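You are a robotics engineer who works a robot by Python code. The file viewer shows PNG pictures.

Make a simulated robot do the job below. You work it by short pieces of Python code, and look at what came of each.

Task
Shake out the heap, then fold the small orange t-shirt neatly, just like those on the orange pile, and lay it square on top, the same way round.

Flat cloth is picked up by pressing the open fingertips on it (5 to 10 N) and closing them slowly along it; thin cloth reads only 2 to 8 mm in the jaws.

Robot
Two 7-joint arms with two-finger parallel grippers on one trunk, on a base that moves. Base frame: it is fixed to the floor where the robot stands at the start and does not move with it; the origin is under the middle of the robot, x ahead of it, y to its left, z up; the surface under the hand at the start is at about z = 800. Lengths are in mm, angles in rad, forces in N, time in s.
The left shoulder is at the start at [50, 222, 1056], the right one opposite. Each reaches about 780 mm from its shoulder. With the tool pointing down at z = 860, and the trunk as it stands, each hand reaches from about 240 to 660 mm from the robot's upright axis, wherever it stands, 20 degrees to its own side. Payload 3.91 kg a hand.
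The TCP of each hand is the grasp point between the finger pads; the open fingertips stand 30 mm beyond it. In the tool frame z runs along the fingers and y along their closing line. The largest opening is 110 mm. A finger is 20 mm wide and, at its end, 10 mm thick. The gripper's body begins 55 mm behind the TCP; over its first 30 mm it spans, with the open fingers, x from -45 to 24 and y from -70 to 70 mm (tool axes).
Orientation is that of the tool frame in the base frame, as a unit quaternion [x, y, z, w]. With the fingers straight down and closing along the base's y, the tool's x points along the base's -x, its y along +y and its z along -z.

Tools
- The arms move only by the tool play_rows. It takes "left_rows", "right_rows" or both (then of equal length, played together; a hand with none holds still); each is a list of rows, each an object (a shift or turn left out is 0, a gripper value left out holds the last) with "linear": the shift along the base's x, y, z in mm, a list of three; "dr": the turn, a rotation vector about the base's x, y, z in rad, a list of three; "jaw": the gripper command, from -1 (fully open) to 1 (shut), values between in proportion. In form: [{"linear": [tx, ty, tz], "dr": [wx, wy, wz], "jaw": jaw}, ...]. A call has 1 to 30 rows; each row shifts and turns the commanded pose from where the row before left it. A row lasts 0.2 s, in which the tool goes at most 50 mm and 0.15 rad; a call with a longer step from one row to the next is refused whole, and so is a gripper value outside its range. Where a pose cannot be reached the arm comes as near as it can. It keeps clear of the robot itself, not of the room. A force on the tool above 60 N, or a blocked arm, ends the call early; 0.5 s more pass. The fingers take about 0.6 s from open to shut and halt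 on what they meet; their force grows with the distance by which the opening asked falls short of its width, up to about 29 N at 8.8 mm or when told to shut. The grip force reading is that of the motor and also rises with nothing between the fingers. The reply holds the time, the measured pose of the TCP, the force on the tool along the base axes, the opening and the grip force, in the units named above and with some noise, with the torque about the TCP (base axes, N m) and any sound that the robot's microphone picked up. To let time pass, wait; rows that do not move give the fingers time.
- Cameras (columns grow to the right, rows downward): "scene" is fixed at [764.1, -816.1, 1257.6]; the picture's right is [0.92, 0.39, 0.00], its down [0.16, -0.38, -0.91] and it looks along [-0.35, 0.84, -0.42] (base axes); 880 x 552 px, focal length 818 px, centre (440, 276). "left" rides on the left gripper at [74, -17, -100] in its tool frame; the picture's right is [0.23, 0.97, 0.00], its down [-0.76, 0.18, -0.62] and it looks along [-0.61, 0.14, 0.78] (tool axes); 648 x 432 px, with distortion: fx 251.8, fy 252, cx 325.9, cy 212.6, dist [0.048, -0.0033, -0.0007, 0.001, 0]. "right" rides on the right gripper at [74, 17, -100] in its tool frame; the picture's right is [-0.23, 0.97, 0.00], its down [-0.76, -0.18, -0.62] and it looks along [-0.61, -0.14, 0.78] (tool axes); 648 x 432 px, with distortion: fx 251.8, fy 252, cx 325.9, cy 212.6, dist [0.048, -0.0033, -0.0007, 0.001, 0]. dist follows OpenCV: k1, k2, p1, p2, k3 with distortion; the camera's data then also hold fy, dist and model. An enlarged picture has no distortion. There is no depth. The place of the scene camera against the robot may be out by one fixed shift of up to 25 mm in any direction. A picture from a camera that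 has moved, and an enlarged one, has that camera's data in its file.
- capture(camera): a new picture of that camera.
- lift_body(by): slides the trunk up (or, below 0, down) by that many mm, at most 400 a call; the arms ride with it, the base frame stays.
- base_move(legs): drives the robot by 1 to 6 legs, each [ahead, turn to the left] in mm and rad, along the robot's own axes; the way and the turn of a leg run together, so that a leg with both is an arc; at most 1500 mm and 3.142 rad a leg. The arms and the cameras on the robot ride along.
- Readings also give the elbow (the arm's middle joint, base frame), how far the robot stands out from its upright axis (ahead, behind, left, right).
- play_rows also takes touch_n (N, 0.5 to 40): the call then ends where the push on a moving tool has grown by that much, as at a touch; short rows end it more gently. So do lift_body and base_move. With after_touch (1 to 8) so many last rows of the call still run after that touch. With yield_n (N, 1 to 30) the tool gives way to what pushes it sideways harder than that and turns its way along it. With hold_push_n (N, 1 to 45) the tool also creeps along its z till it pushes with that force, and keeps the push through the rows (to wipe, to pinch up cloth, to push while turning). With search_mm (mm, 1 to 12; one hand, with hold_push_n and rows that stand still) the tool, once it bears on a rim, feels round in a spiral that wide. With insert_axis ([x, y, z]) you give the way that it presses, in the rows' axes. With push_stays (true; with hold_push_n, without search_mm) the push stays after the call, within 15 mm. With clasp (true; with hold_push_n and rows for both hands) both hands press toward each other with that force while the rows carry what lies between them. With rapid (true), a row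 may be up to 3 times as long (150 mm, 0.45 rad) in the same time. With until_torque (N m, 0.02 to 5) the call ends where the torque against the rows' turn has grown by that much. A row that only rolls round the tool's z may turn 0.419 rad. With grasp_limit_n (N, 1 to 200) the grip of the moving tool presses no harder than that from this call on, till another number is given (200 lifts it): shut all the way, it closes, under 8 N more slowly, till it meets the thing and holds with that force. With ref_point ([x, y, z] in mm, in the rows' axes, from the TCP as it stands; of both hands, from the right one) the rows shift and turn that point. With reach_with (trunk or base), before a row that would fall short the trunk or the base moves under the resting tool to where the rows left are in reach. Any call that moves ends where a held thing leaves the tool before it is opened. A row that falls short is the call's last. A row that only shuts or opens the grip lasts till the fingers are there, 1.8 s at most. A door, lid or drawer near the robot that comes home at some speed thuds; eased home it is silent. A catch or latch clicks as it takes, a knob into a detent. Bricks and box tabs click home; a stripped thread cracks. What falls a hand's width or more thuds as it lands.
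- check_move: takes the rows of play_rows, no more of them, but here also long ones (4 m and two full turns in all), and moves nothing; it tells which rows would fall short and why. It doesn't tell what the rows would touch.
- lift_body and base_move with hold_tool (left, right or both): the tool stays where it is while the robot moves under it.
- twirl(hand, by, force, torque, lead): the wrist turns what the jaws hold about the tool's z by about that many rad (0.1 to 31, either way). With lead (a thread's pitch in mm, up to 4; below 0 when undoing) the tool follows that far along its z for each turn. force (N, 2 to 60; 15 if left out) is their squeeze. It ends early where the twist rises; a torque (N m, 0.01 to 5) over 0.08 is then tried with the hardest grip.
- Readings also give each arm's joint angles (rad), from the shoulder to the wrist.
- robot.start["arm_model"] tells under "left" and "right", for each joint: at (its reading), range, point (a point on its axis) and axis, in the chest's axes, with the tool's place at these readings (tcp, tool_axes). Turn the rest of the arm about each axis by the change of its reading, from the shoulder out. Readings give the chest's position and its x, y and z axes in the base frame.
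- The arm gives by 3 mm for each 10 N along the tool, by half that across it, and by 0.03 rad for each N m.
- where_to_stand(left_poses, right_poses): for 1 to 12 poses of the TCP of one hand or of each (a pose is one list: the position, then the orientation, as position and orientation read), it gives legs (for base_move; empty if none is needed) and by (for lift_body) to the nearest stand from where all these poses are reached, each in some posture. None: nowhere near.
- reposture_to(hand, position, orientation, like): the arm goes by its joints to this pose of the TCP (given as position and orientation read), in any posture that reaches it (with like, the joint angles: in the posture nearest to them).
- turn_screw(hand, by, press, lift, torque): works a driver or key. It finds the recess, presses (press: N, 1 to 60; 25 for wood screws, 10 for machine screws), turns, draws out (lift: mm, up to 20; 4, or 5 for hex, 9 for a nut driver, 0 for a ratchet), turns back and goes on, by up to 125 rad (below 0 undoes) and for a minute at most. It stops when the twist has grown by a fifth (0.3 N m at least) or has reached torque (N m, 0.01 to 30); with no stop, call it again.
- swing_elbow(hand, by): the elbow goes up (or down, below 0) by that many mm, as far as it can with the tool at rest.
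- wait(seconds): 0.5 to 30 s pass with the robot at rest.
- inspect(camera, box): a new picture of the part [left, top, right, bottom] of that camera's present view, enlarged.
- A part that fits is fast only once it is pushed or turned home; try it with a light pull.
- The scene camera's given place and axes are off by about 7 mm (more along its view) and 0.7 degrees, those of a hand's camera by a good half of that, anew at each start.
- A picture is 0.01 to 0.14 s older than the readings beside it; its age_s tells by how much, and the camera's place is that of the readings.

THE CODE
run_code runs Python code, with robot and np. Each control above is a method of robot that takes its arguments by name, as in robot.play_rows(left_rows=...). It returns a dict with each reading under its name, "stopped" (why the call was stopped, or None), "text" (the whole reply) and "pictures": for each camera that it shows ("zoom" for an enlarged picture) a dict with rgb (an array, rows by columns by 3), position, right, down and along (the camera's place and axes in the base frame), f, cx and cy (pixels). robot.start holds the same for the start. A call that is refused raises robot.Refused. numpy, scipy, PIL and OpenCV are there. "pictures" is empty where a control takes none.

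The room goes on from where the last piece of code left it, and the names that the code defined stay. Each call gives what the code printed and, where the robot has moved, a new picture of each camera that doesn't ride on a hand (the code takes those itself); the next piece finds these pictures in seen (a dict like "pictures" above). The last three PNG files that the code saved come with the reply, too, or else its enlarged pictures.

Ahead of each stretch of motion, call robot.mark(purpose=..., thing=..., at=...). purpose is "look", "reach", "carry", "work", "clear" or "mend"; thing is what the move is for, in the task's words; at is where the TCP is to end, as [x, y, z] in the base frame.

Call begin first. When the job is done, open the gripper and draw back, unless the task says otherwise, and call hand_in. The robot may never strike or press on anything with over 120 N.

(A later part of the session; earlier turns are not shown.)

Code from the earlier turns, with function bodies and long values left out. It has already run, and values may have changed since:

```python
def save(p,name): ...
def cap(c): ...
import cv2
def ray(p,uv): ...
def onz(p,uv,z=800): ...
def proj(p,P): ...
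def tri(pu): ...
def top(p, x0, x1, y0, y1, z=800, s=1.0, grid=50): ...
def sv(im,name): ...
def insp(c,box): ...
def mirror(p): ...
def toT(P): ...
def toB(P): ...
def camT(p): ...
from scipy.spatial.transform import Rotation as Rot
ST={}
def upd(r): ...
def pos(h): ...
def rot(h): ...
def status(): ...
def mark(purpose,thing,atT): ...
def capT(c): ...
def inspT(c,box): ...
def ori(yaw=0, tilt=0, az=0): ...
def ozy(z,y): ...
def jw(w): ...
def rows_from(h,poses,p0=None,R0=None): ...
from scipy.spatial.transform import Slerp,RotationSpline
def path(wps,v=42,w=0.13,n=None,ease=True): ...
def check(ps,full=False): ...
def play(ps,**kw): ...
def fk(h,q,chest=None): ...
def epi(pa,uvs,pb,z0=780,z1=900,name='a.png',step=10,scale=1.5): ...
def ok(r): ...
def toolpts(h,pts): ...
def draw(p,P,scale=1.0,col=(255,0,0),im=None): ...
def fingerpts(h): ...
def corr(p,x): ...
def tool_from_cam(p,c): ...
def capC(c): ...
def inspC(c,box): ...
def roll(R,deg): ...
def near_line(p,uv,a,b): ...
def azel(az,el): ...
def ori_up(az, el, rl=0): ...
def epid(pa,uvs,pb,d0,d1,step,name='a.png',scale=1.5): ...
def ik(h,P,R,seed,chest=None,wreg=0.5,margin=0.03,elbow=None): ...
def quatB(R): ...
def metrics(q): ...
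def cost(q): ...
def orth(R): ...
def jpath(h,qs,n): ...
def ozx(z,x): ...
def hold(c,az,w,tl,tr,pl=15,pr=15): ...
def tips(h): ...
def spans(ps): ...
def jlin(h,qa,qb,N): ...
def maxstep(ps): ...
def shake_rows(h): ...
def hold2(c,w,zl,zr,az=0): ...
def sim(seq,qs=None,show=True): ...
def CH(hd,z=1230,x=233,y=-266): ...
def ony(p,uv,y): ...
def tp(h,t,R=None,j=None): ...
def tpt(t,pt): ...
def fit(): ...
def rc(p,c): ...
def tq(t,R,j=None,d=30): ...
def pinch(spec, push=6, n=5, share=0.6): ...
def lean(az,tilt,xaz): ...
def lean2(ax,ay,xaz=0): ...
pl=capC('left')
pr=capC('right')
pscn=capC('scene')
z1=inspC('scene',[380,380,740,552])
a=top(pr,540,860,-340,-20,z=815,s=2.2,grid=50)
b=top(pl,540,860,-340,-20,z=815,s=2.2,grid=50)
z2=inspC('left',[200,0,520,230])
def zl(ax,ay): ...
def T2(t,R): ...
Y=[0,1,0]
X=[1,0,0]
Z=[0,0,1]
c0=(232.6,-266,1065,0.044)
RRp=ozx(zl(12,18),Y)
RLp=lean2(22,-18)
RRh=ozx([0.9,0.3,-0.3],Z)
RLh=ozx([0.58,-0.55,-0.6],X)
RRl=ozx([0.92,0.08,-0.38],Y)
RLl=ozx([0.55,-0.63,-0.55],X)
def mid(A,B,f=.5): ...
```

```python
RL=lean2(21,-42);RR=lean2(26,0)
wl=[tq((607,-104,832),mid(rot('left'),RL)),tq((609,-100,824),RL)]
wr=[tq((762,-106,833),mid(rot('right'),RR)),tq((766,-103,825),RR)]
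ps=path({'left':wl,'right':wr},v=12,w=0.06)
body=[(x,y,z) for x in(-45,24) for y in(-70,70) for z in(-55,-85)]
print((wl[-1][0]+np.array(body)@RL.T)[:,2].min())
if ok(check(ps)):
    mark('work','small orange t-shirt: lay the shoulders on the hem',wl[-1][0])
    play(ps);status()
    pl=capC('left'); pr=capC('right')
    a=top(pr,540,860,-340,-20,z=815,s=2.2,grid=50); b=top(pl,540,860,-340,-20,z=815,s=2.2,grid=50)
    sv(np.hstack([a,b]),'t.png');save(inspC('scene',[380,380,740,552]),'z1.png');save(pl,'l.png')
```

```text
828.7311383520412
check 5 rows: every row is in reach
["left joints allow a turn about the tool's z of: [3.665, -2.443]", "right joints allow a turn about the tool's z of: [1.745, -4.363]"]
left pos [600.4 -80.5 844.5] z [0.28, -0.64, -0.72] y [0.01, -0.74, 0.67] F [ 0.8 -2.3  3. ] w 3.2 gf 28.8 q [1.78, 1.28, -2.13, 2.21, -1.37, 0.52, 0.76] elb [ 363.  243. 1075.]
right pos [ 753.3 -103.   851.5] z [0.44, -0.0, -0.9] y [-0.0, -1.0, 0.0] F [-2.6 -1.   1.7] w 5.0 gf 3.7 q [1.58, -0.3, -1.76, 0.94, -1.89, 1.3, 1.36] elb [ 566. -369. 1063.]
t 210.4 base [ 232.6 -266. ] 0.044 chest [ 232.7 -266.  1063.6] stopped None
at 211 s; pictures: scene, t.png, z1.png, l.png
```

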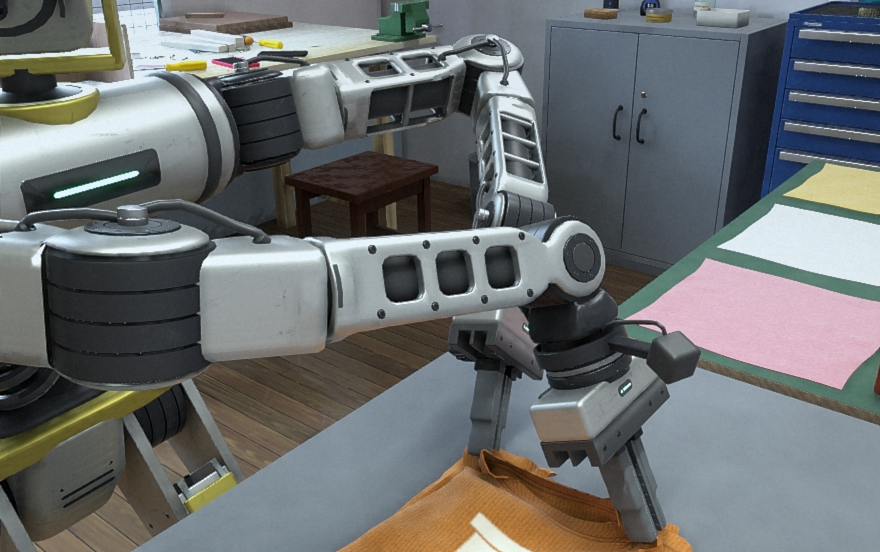

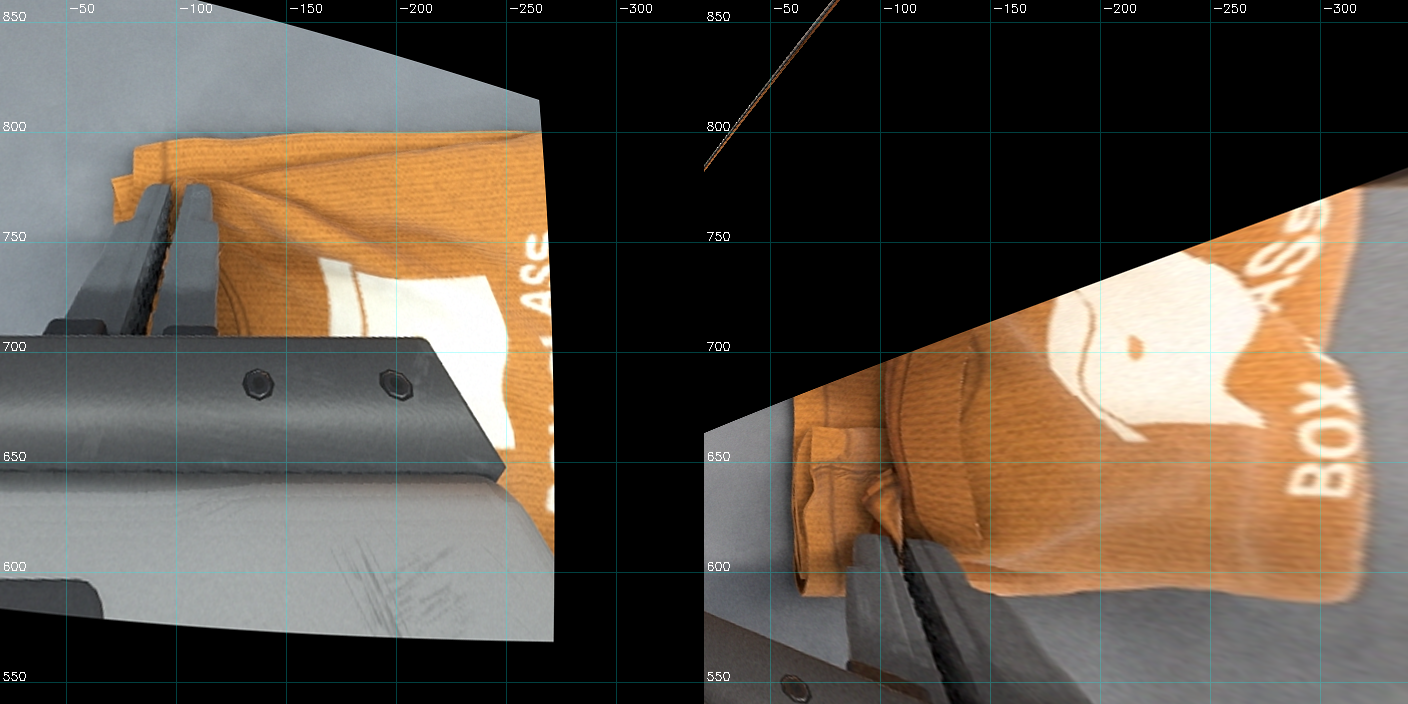

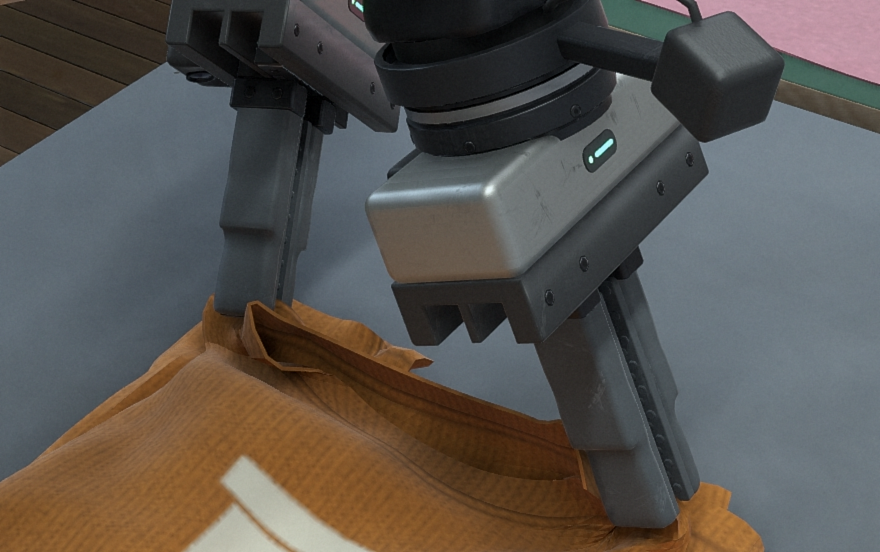

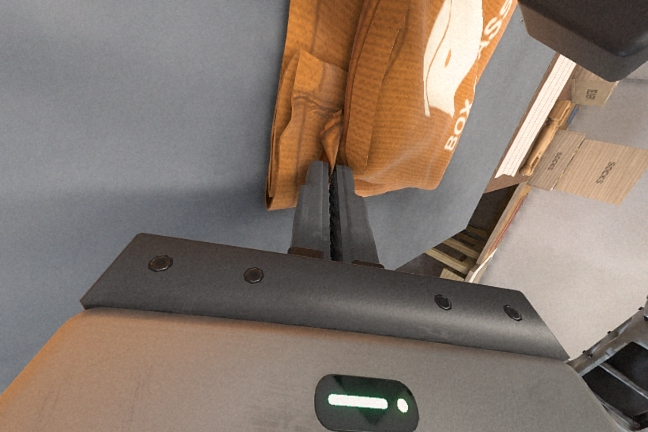

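```python
RL0,RR0=rot('left'),rot('right')
tl=pos('left')+30*RL0[:,2];tr=pos('right')+30*RR0[:,2]
mark('clear','small orange t-shirt',tq((750,-45,935),RLp)[0])
ps={'left':[tq(tl+[0,1,2],RL0,jw(14)),tq(tl+[0,2,3],RL0,jw(14))],'right':[tq(tr+[0,1,1],RR0,jw(18)),tq(tr+[0,3,1],RR0,jw(18))]}
RRv=ozx(zl(12,10),Y)
wl=[tq(tl+[-5,18,20],RL0,jw(14)),tq((645,-30,905),mid(RL0,RLp),jw(30)),tq((750,-45,935),RLp,jw(50))]
wr=[tq(tr+[-6,6,24],RR0,jw(18)),tq((725,-150,920),mid(RR0,RRv,.4),jw(30)),tq((630,-140,950),RRv,jw(50))]
p2=path({'left':wl,'right':wr},v=35,w=0.14)
ps={h:ps[h]+p2[h] for h in ps}
if ok(check(ps)):
    play(ps);status()
    pl=capC('left'); pr=capC('right')
    a=top(pr,540,860,-340,-20,z=818,s=2.2,grid=50); b=top(pl,540,860,-340,-20,z=818,s=2.2,grid=50)
    sv(np.hstack([a,b]),'t.png');save(inspC('scene',[330,380,730,552]),'z1.png');sv(np.hstack([pl['rgb'],pr['rgb']]),'l.png')
```

```text
check 16 rows: every row is in reach
["left joints allow a turn about the tool's z of: [3.665, -2.443]", "right joints allow a turn about the tool's z of: [2.967, -2.967]"]
left pos [739.1 -36.5 961.1] z [0.36, -0.29, -0.89] y [-0.0, -0.95, 0.31] F [-0.4 -1.9  0.5] w 50.0 gf 0.1 q [2.03, 0.93, -1.97, 1.74, -1.32, 1.02, 0.77] elb [ 441.  192. 1144.]
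right pos [ 624.4 -144.7  978.7] z [0.2, 0.17, -0.96] y [0.98, -0.0, 0.21] F [-0.1 -0.9  0.8] w 50.0 gf 0.1 q [1.82, 0.04, -1.52, 1.6, -1.53, 1.46, 0.03] elb [ 579. -465. 1141.]
t 214.2 base [ 232.6 -266. ] 0.044 chest [ 232.8 -266.  1066.6] stopped None
at 214 s; pictures: scene, t.png, z1.png, l.png
```

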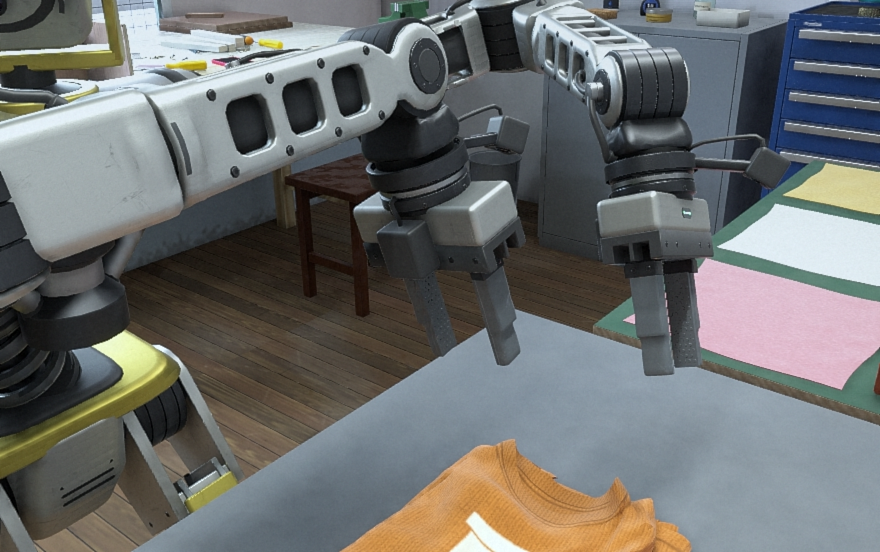

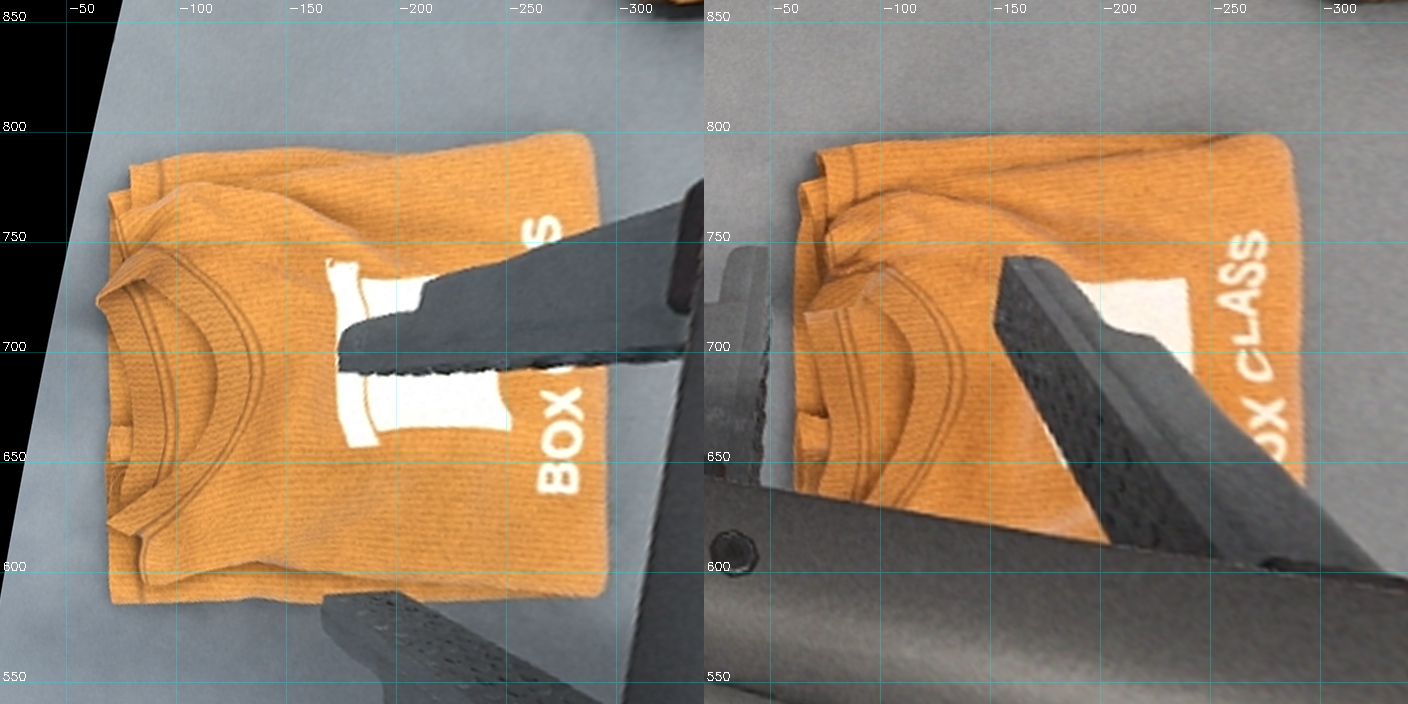

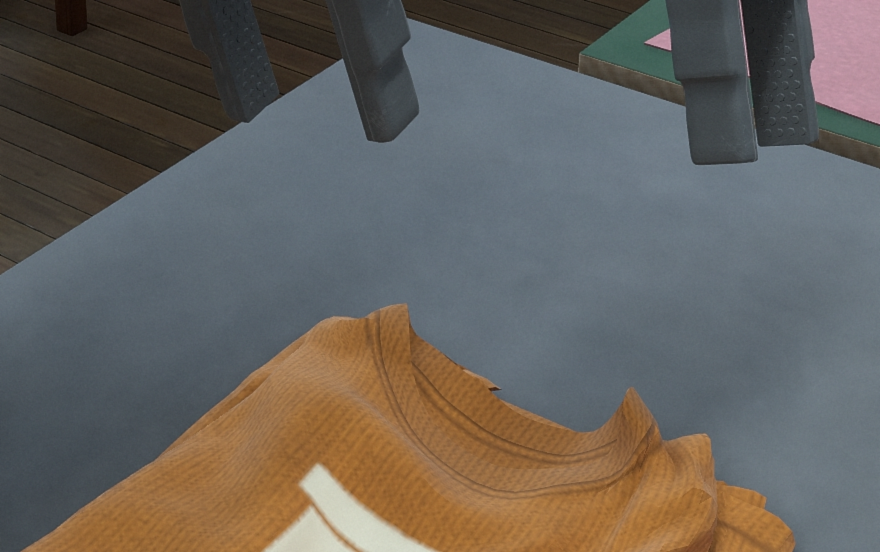

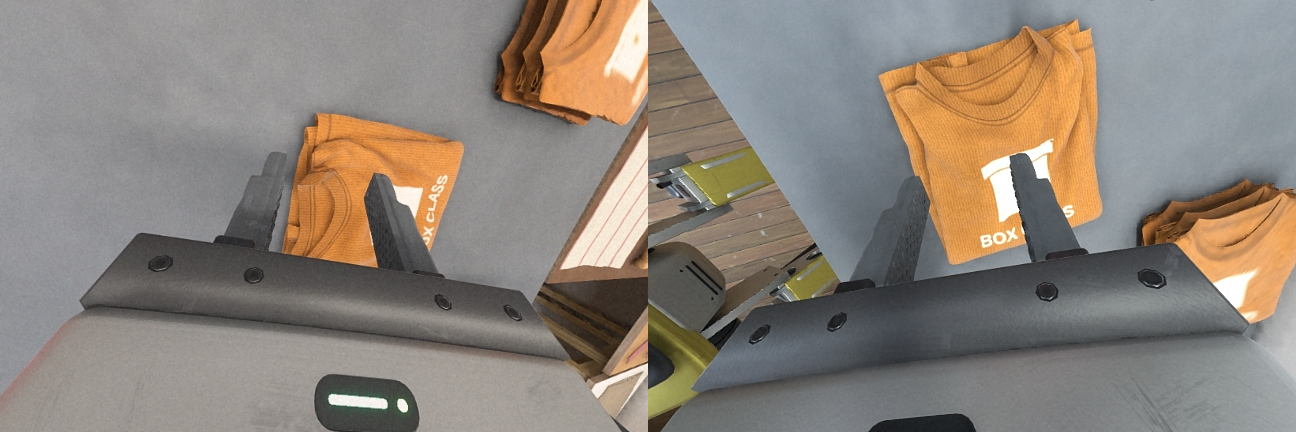

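```python
zr=inspC('right',[200,0,500,280]); zl_=inspC('left',[250,90,500,280]); zp=inspC('left',[470,0,648,140])
save(zr,'zr.png');save(zl_,'zl.png');save(zp,'zp.png')
zs=inspC('scene',[330,380,730,552])
print(zr['rgb'].shape,zl_['rgb'].shape,zs['rgb'].shape)
```

```text
(436, 648, 3) (436, 648, 3) (552, 880, 3)
at 214 s; pictures: zr.png, zl.png, zp.png
```

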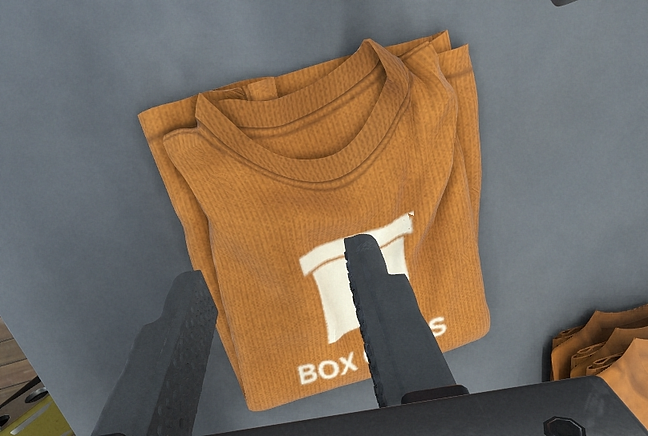

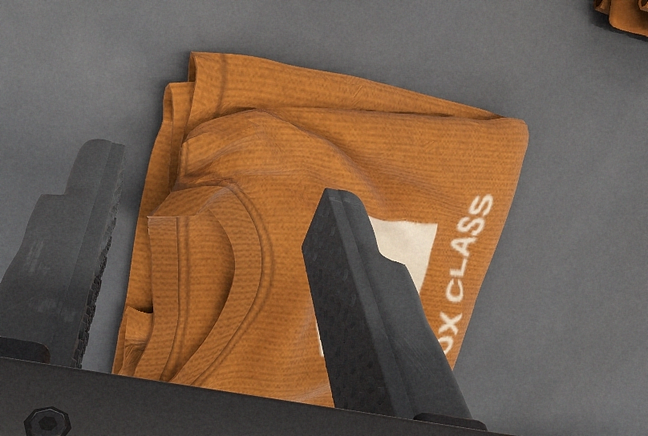

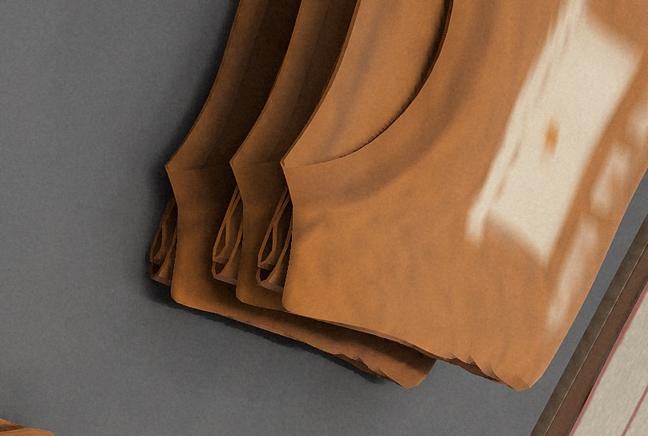

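```python
F={'neck near':[(zr,(198,94)),(zs,(406,304))],
'neck far':[(zr,(368,39)),(zs,(631,388)),(zl_,(148,216))],
'print top near':[(zr,(300,257)),(zs,(318,464))],
'shoulder near':[(zr,(163,138)),(zs,(328,317))],
'hem far flap':[(zr,(469,44)),(zl_,(191,52))],
'hem far body':[(zr,(447,31)),(zl_,(168,84))],
'fold far':[(zr,(489,332)),(zl_,(526,122))],
'shoulder far':[(zr,(433,47)),(zl_,(184,148)),(zs,(708,434))]}
for k,v in F.items(): print(k,tri(v))
print('hem near',onz(zr,(138,114),806),'fold near',onz(zr,(250,411),812))
# plane-sweep stereo of the top surface
def hmap(pa,pb,x0,x1,y0,y1,zs_,s=2,win=21):
    sc=[]
    for z in zs_:
        A=cv2.cvtColor(top(pa,x0,x1,y0,y1,z=z,s=s,grid=0),cv2.COLOR_RGB2GRAY).astype(np.float32)
        B=cv2.cvtColor(top(pb,x0,x1,y0,y1,z=z,s=s,grid=0),cv2.COLOR_RGB2GRAY).astype(np.float32)
        A=cv2.GaussianBlur(A,(0,0),1.0)-cv2.GaussianBlur(A,(0,0),6);B=cv2.GaussianBlur(B,(0,0),1.0)-cv2.GaussianBlur(B,(0,0),6)
        g=lambda M:cv2.GaussianBlur(M,(0,0),win/2.5)
        sc.append(g(A*B)/np.sqrt(g(A*A)*g(B*B)+1e-3))
    sc=np.array(sc);return np.array(zs_)[sc.argmax(0)],sc.max(0)
zz=np.arange(800,850,1.0)
for nm,(pa,pb) in {'r-l':(zr,zl_),'r-s':(zr,zs)}.items():
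    Hm,Q=hmap(pa,pb,580,810,-300,-50,zz)
    print(nm);print('   x\\y',[y for y in range(-70,-300,-20)])
    for x in range(790,585,-20):
        print(x,[int(Hm[(810-x)*2,(-50-y)*2]-800) if Q[(810-x)*2,(-50-y)*2]>0.5 else '.' for y in range(-70,-300,-20)])
sv(np.hstack([top(zr,560,830,-320,-40,z=822,s=2.5,grid=50),top(zl_,560,830,-320,-40,z=822,s=2.5,grid=50)]),'t.png')
```

```text
neck near (array([622.1, -70. , 830.3]), [0.1, 0.1])
neck far (array([719.5, -63.6, 829.5]), [1.6, 1.1, 1.7])
print top near (array([ 655.1, -173.1,  834.6]), [0.9, 0.9])
shoulder near (array([595.4, -86. , 821.5]), [0.1, 0.1])
hem far flap (array([792.4, -77.9, 805. ]), [1.5, 1.5])
hem far body (array([776.7, -68.6, 808.2]), [1.2, 1.2])
fold far (array([ 799.9, -286.5,  815.1]), [1.9, 1.9])
shoulder far (array([753.6, -74. , 832.7]), [3.2, 3.2, 0.5])
hem near [[584.6 -70.4 806. ]] fold near [[ 588.7 -298.   812. ]]
r-l
   x\y [-70, -90, -110, -130, -150, -170, -190, -210, -230, -250, -270, -290]
790 ['.', 6, '.', 9, 36, '.', 25, 21, 21, '.', '.', 12]
770 ['.', 21, '.', 27, 28, 26, '.', 7, '.', '.', '.', 14]
750 [0, 28, '.', '.', '.', 33, '.', '.', '.', '.', '.', '.']
730 ['.', '.', 30, '.', '.', '.', '.', '.', '.', '.', '.', '.']
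710 ['.', 0, '.', 7, '.', '.', '.', '.', '.', '.', '.', '.']
690 [26, 0, 11, 14, '.', '.', '.', '.', '.', '.', '.', '.']
670 [36, '.', 13, 18, '.', '.', '.', '.', '.', '.', '.', 0]
650 ['.', '.', '.', '.', '.', '.', '.', '.', '.', '.', '.', '.']
630 ['.', '.', '.', '.', '.', '.', '.', '.', '.', '.', '.', '.']
610 ['.', '.', '.', 32, 29, '.', '.', '.', '.', '.', '.', '.']
590 ['.', '.', '.', 1, 2, 11, 14, 11, 10, 14, 21, '.']
r-s
   x\y [-70, -90, -110, -130, -150, -170, -190, -210, -230, -250, -270, -290]
790 ['.', '.', '.', '.', '.', '.', '.', '.', '.', '.', '.', '.']
770 [14, 23, '.', '.', '.', '.', '.', '.', '.', '.', '.', '.']
750 ['.', 31, 30, '.', '.', '.', '.', '.', '.', '.', '.', '.']
730 [34, '.', '.', 23, '.', '.', '.', '.', '.', '.', '.', '.']
710 ['.', '.', 21, '.', '.', '.', '.', '.', '.', '.', '.', '.']
690 [5, 8, '.', '.', '.', '.', '.', '.', '.', '.', '.', '.']
670 ['.', '.', '.', '.', '.', '.', '.', '.', 47, '.', '.', '.']
650 ['.', '.', 25, '.', '.', 35, 22, '.', '.', '.', '.', '.']
630 [19, 26, 29, '.', '.', '.', '.', '.', '.', '.', '.', '.']
610 ['.', '.', '.', 37, 24, '.', '.', '.', '.', '.', '.', '.']
590 ['.', 4, 12, 14, 11, 15, 14, 13, 14, '.', 49, '.']
at 214 s; pictures: t.png
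```

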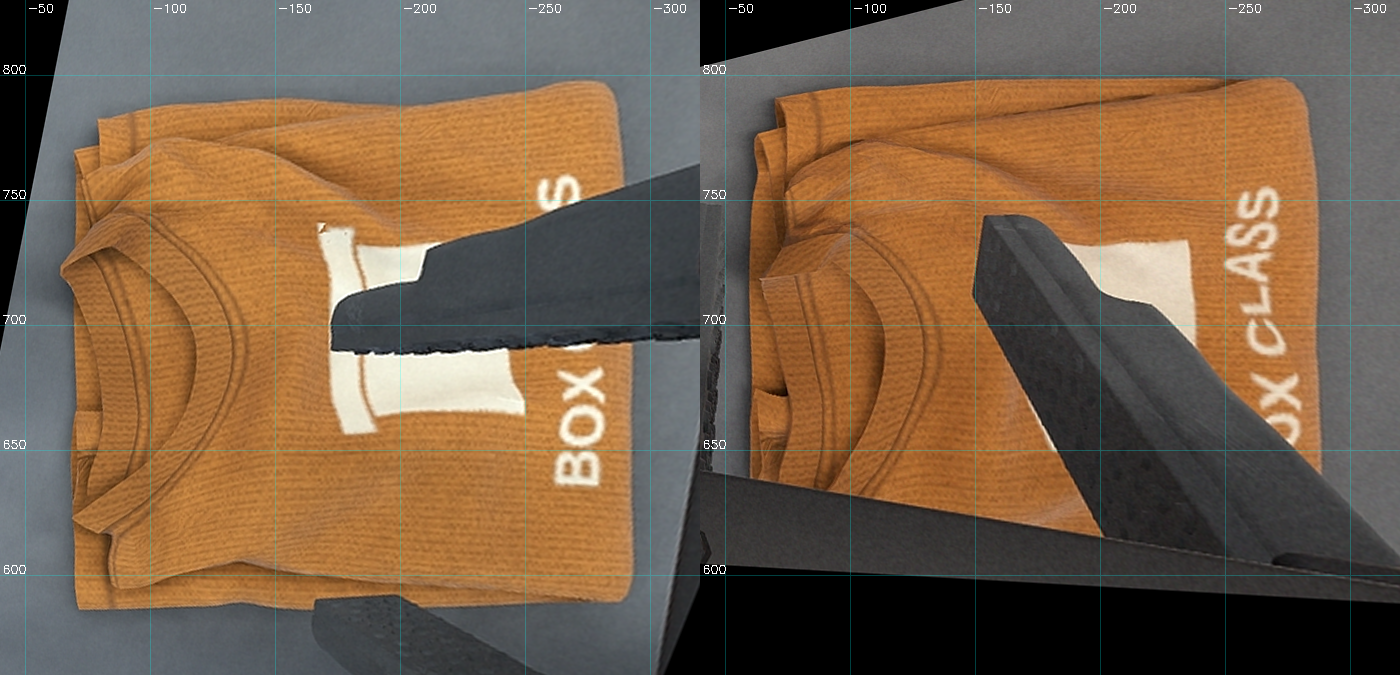

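```python
RLs=lean2(22,-14)
wl=[tq((728,-95,885),RLs,1),tq((716,-134,842),RLs,1),tq((724,-134,827),RLs,1)]
wr=[tq((598,-180,925),mid(RRv,RRp),jw(60)),tq((588,-192,895),RRp,jw(60)),tq((586,-190,890),RRp,jw(60))]
ps=path({'left':wl,'right':wr},v=30,w=0.1)
if ok(check(ps)):
    mark('work','small orange t-shirt: smooth the far shoulder',tq((790,-98,820),RLs)[0])
    play(ps);status()
    if toT(ST['left_ft_force'])[2]<5:
        wl=[tq((760,-116,824),RLs,1),tq((792,-100,820),RLs,1),tq((800,-85,850),RLp,jw(30)),tq((772,-72,880),RLp,jw(56))]
        wr=[tq((588,-180,888),RRp),tq((590,-168,886),RRp),tq((594,-150,882),RRp),tq((598,-135,878),RRp)]
        ps=path({'left':wl,'right':wr},v=14,w=0.1)
        play(ps);status()
    pl=capC('left'); pr=capC('right');zs=inspC('scene',[330,380,730,552])
    sv(np.hstack([top(pr,560,830,-320,-40,z=822,s=2.5,grid=50),top(pl,560,830,-320,-40,z=822,s=2.5,grid=50)]),'t.png')
    save(zs,'z1.png');sv(np.hstack([pl['rgb'],pr['rgb']]),'l.png')
```

```text
check 7 rows: every row is in reach
["left joints allow a turn about the tool's z of: [4.189, -1.745]", "right joints allow a turn about the tool's z of: [2.793, -3.142]"]
left pos [ 713.1 -126.9  854. ] z [0.36, -0.23, -0.9] y [0.0, -0.97, 0.24] F [ 0.3 -0.2  1.4] w 0.0 gf 22.8 q [1.88, 0.69, -2.1, 1.89, -1.73, 0.82, 1.28] elb [ 499.  142. 1130.]
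right pos [ 579.8 -199.5  917.7] z [0.2, 0.3, -0.93] y [0.98, -0.0, 0.21] F [-0.7 -1.   0.8] w 60.1 gf 0.2 q [1.71, 0.3, -1.6, 2.04, -1.72, 1.27, 0.22] elb [ 582. -542. 1106.]
t 216.2 base [ 232.6 -266. ] 0.044 chest [ 232.8 -266.  1066.8] stopped None
["left joints allow a turn about the tool's z of: [3.84, -2.269]", "right joints allow a turn about the tool's z of: [3.142, -3.142]"]
left pos [760.8 -63.6 907.4] z [0.36, -0.29, -0.89] y [-0.0, -0.95, 0.31] F [ 2.6 -1.6  1.2] w 56.2 gf 0.1 q [1.91, 0.82, -2.0, 1.68, -1.41, 0.89, 0.84] elb [ 473.  171. 1129.]
right pos [ 591.8 -144.   906.3] z [0.2, 0.3, -0.93] y [0.98, -0.0, 0.21] F [-1.4 -1.3  0.6] w 60.1 gf 0.0 q [1.68, 0.11, -1.61, 1.84, -1.74, 1.25, 0.21] elb [ 589. -488. 1098.]
t 219.3 base [ 232.6 -266. ] 0.044 chest [ 232.8 -266.  1065.6] stopped None
at 219 s; pictures: scene, t.png, z1.png, l.png
```

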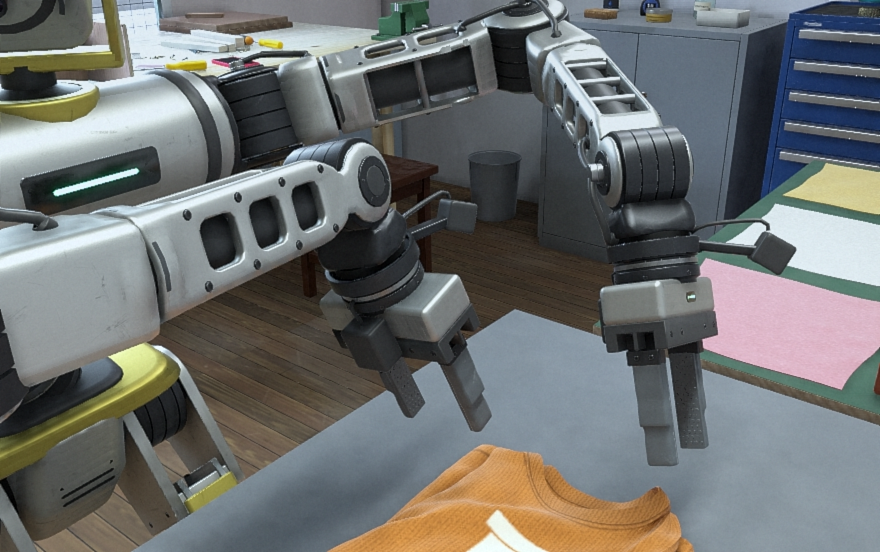

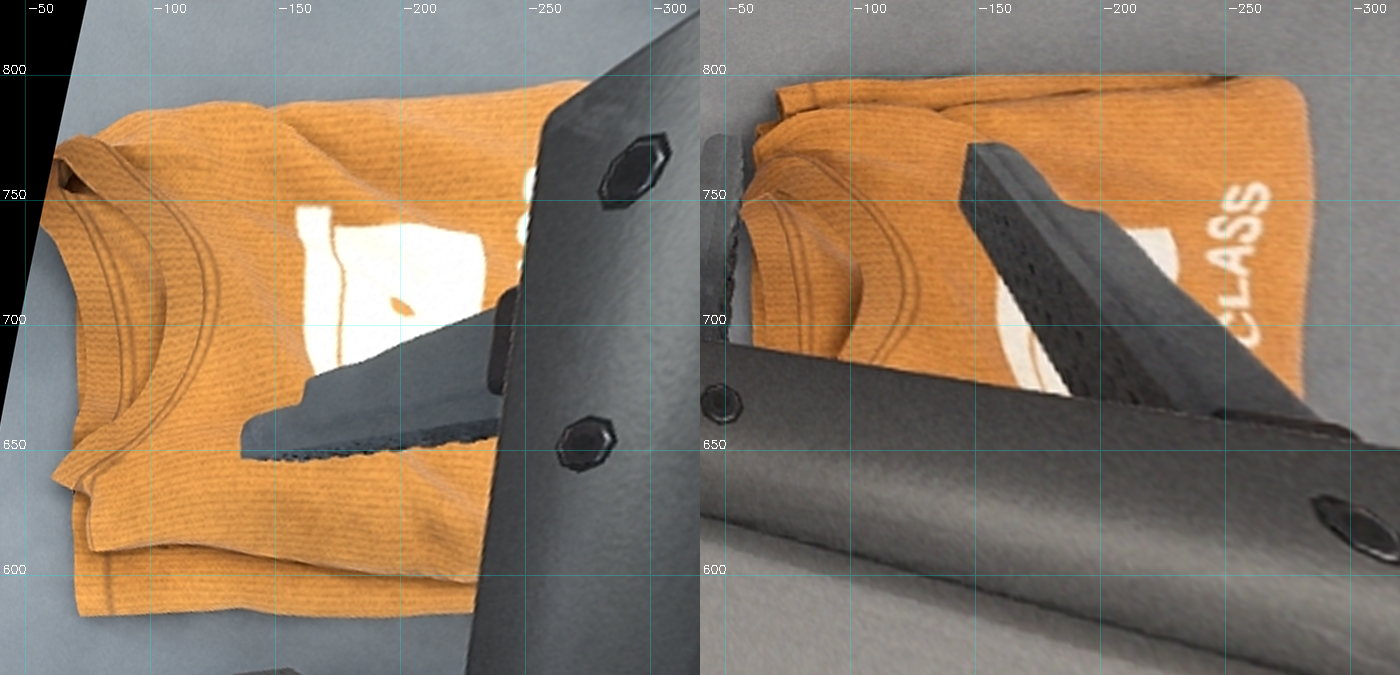

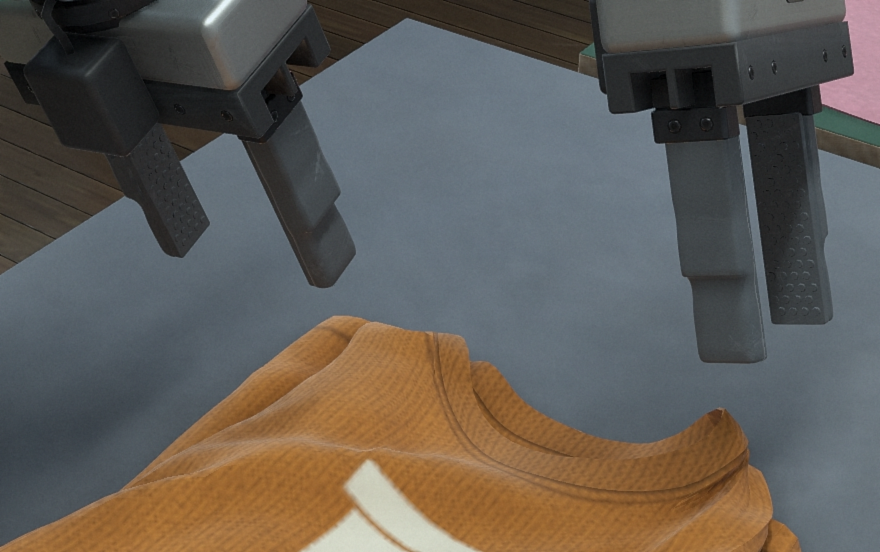

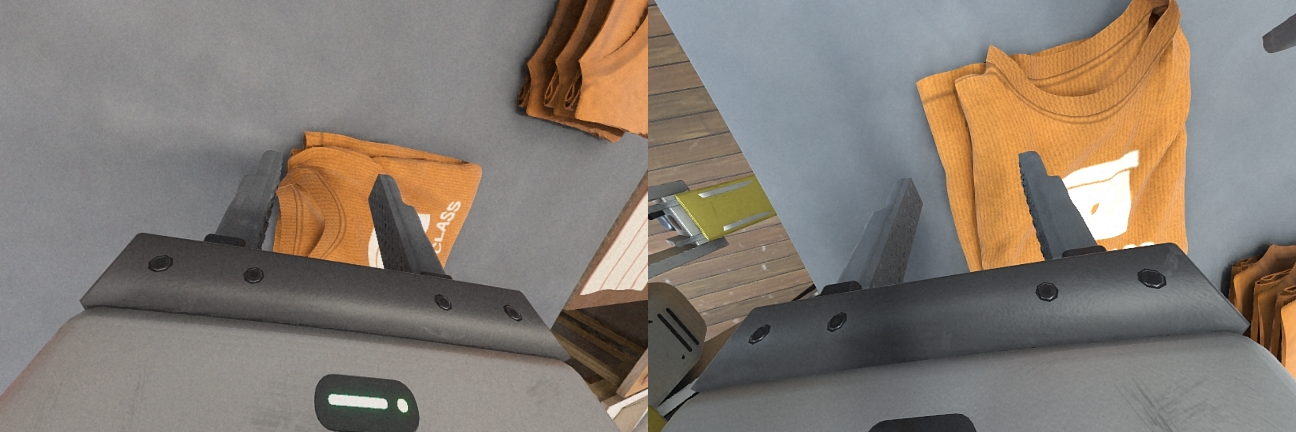

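```python
RRp=ozx(zl(13,8),Y); RLp=lean2(16,-13)
wr=[tq((601,-104,848),RRp,jw(56)),tq((604,-97,824),RRp,jw(56)),tq((604,-97,812),RRp,jw(56))]
wl=[tq((771,-74,870),RLp,jw(50)),tq((770,-76,862),RLp,jw(50)),tq((770,-76,858),RLp,jw(50))]
ps=path({'left':wl,'right':wr},v=16,w=0.08)
if ok(check(ps)):
    mark('reach','small orange t-shirt: near collar corner',wr[-1][0])
    play(ps);status()
    pl=capC('left'); pr=capC('right');zs=inspC('scene',[330,380,730,552])
    save(inspC('right',[180,20,480,240]),'zr.png')
    save(zs,'z1.png');sv(np.hstack([pl['rgb'],pr['rgb']]),'l.png')
```

```text
check 7 rows: every row is in reach
["left joints allow a turn about the tool's z of: [3.665, -2.443]", "right joints allow a turn about the tool's z of: [3.316, -3.142]"]
left pos [762.1 -69.3 885.6] z [0.27, -0.22, -0.94] y [-0.0, -0.97, 0.22] F [ 0.3 -0.5  0.7] w 50.0 gf 0.0 q [1.87, 0.72, -2.01, 1.6, -1.38, 0.98, 0.8] elb [ 493.  150. 1128.]
right pos [ 597.9 -100.9  840.7] z [0.22, 0.14, -0.97] y [0.98, 0.01, 0.22] F [ 0.3 -0.8  0.8] w 56.2 gf 0.0 q [1.61, -0.15, -1.74, 1.54, -1.77, 1.29, 0.18] elb [ 580. -410. 1074.]
t 221.1 base [ 232.6 -266. ] 0.044 chest [ 232.8 -266.  1065.6] stopped None
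at 221 s; pictures: scene, zr.png, z1.png, l.png
```

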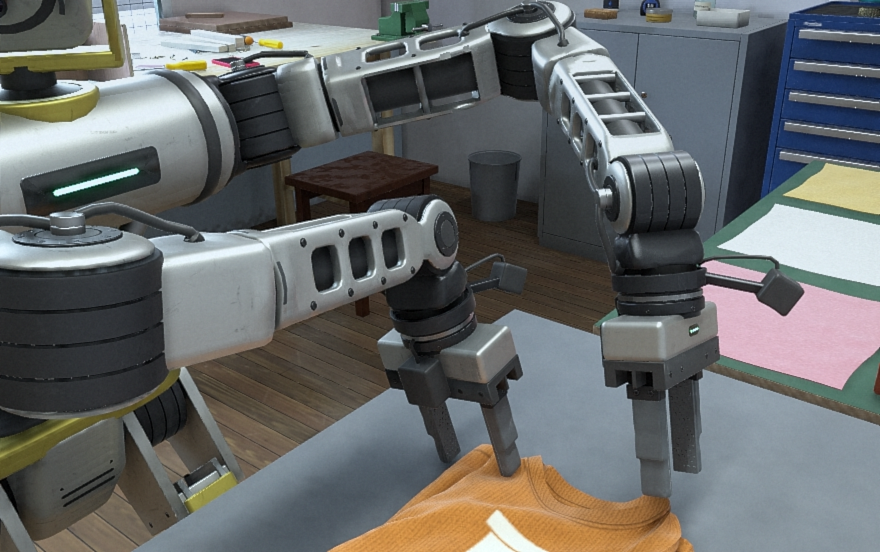

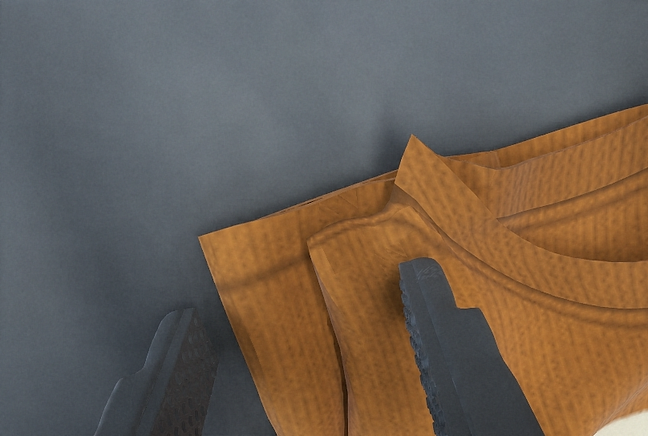

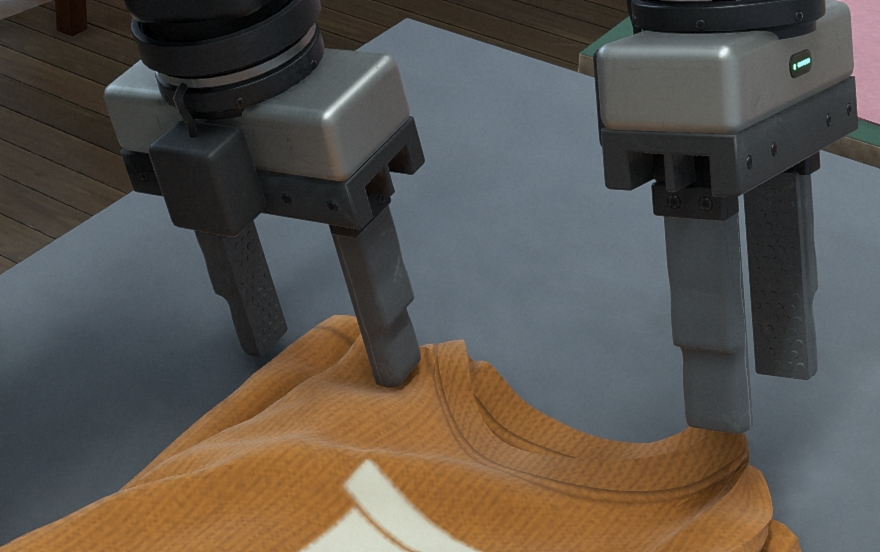

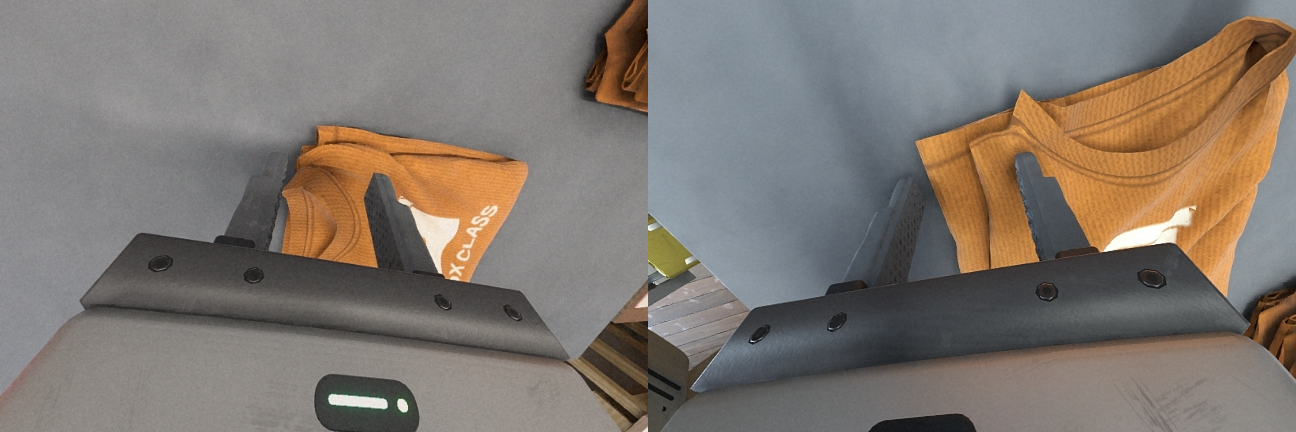

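```python
mark('reach','small orange t-shirt: pinch the near collar corner',pos('right')+[7,0,-5])
pinch({'right':(1,0,0)},push=6,n=6,share=0.28);status()
pl=capC('left'); pr=capC('right');zs=inspC('scene',[330,380,730,552])
save(inspC('right',[180,20,480,240]),'zr.png')
save(zs,'z1.png')
zl_=inspC('left',[230,90,560,300])
sv(np.hstack([top(pr,560,830,-320,-40,z=822,s=2.5,grid=50),top(zl_,560,830,-320,-40,z=822,s=2.5,grid=50)]),'t.png')
```

```text
["right joints allow a turn about the tool's z of: [3.316, -3.142]"]
left pos [761.7 -69.6 886. ] z [0.27, -0.21, -0.94] y [-0.0, -0.97, 0.22] F [ 0.4 -0.6  0.7] w 50.0 gf 0.1 q [1.87, 0.72, -2.01, 1.6, -1.38, 0.98, 0.8] elb [ 493.  150. 1128.]
right pos [ 605.7 -100.1  836.9] z [0.22, 0.14, -0.97] y [0.97, 0.0, 0.22] F [-1.4 -1.8  6. ] w 7.6 gf 7.8 q [1.61, -0.15, -1.75, 1.51, -1.78, 1.29, 0.17] elb [ 580. -409. 1072.]
t 223.6 base [ 232.6 -266. ] 0.044 chest [ 232.4 -266.2 1065.6] stopped None
at 224 s; pictures: scene, zr.png, z1.png, t.png
```

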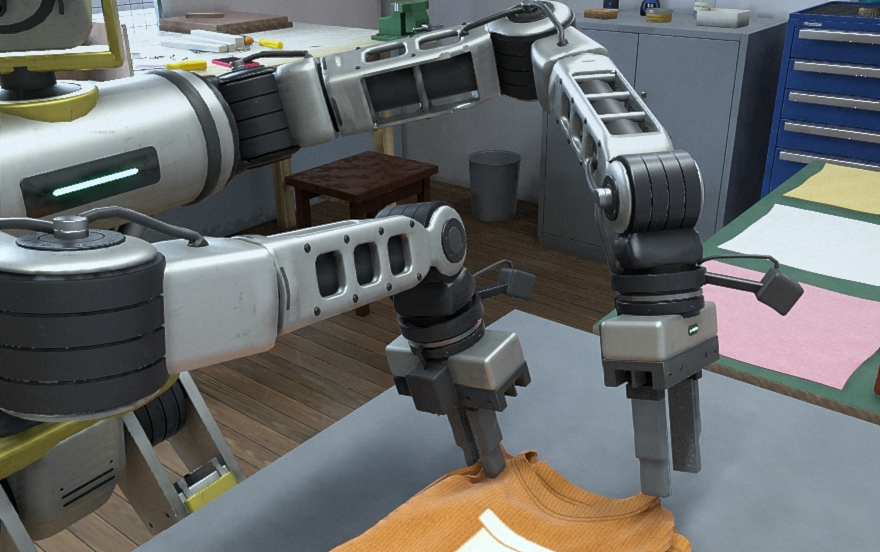

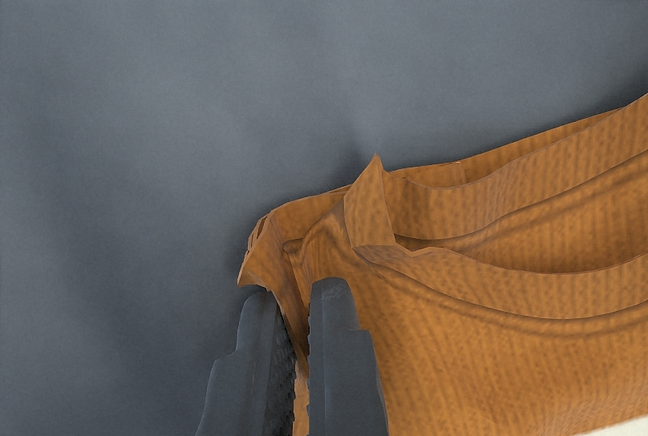

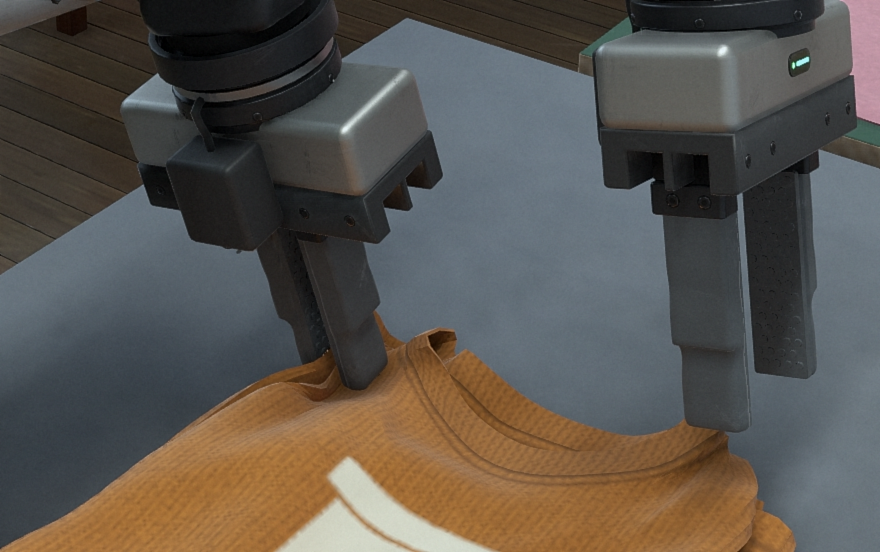

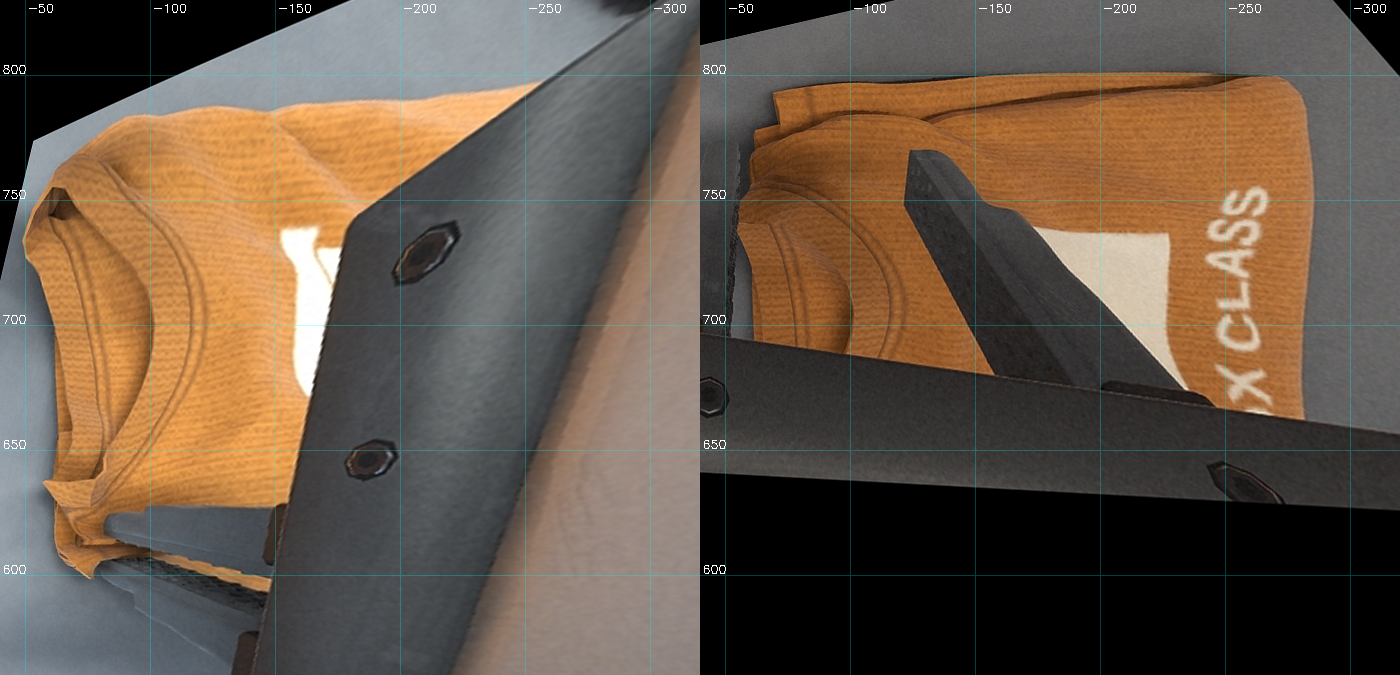

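```python
wl=[tq((769,-76,830),RLp,jw(52)),tq((769,-77,813),RLp,jw(52))]
ps=path({'left':wl},v=16,w=0.08)
mark('reach','small orange t-shirt: far collar corner',wl[-1][0])
play(ps);status()
z0=inspC('left',[180,60,480,260]);save(z0,'z0.png')
if toT(ST['left_ft_force'])[2]<8:
    pinch({'left':(0,-1,0)},push=6,n=6,share=0.66);status()
pl=capC('left'); pr=capC('right');zs=inspC('scene',[430,380,780,552])
save(inspC('left',[180,60,480,260]),'zl.png')
save(zs,'z1.png')
```

```text
["left joints allow a turn about the tool's z of: [3.84, -2.269]"]
left pos [761.4 -70.5 841.3] z [0.27, -0.22, -0.94] y [-0.0, -0.97, 0.23] F [-0.  -0.3  1.6] w 52.9 gf 0.0 q [1.78, 0.71, -2.04, 1.58, -1.44, 0.9, 0.81] elb [ 500.  148. 1107.]
right pos [ 605.9 -100.2  836.9] z [0.22, 0.14, -0.97] y [0.97, 0.0, 0.22] F [-1.6 -1.7  6.1] w 7.6 gf 7.7 q [1.61, -0.15, -1.75, 1.51, -1.77, 1.29, 0.17] elb [ 580. -409. 1072.]
t 224.7 base [ 232.6 -266. ] 0.044 chest [ 232.5 -266.2 1065.6] stopped None
["left joints allow a turn about the tool's z of: [3.84, -2.094]"]
left pos [762.2 -88.1 838.7] z [0.27, -0.22, -0.94] y [0.0, -0.97, 0.23] F [1.3 1.7 5.4] w 8.6 gf 11.9 q [1.78, 0.66, -2.04, 1.58, -1.46, 0.89, 0.87] elb [ 509.  137. 1107.]
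right pos [ 605.7 -100.1  836.9] z [0.22, 0.14, -0.97] y [0.97, 0.0, 0.22] F [-1.1 -1.6  5.7] w 7.6 gf 7.2 q [1.6, -0.15, -1.75, 1.51, -1.78, 1.29, 0.17] elb [ 580. -409. 1072.]
t 227.4 base [ 232.6 -266. ] 0.044 chest [ 232.1 -266.1 1065.6] stopped None
at 227 s; pictures: scene, z0.png, zl.png, z1.png
```

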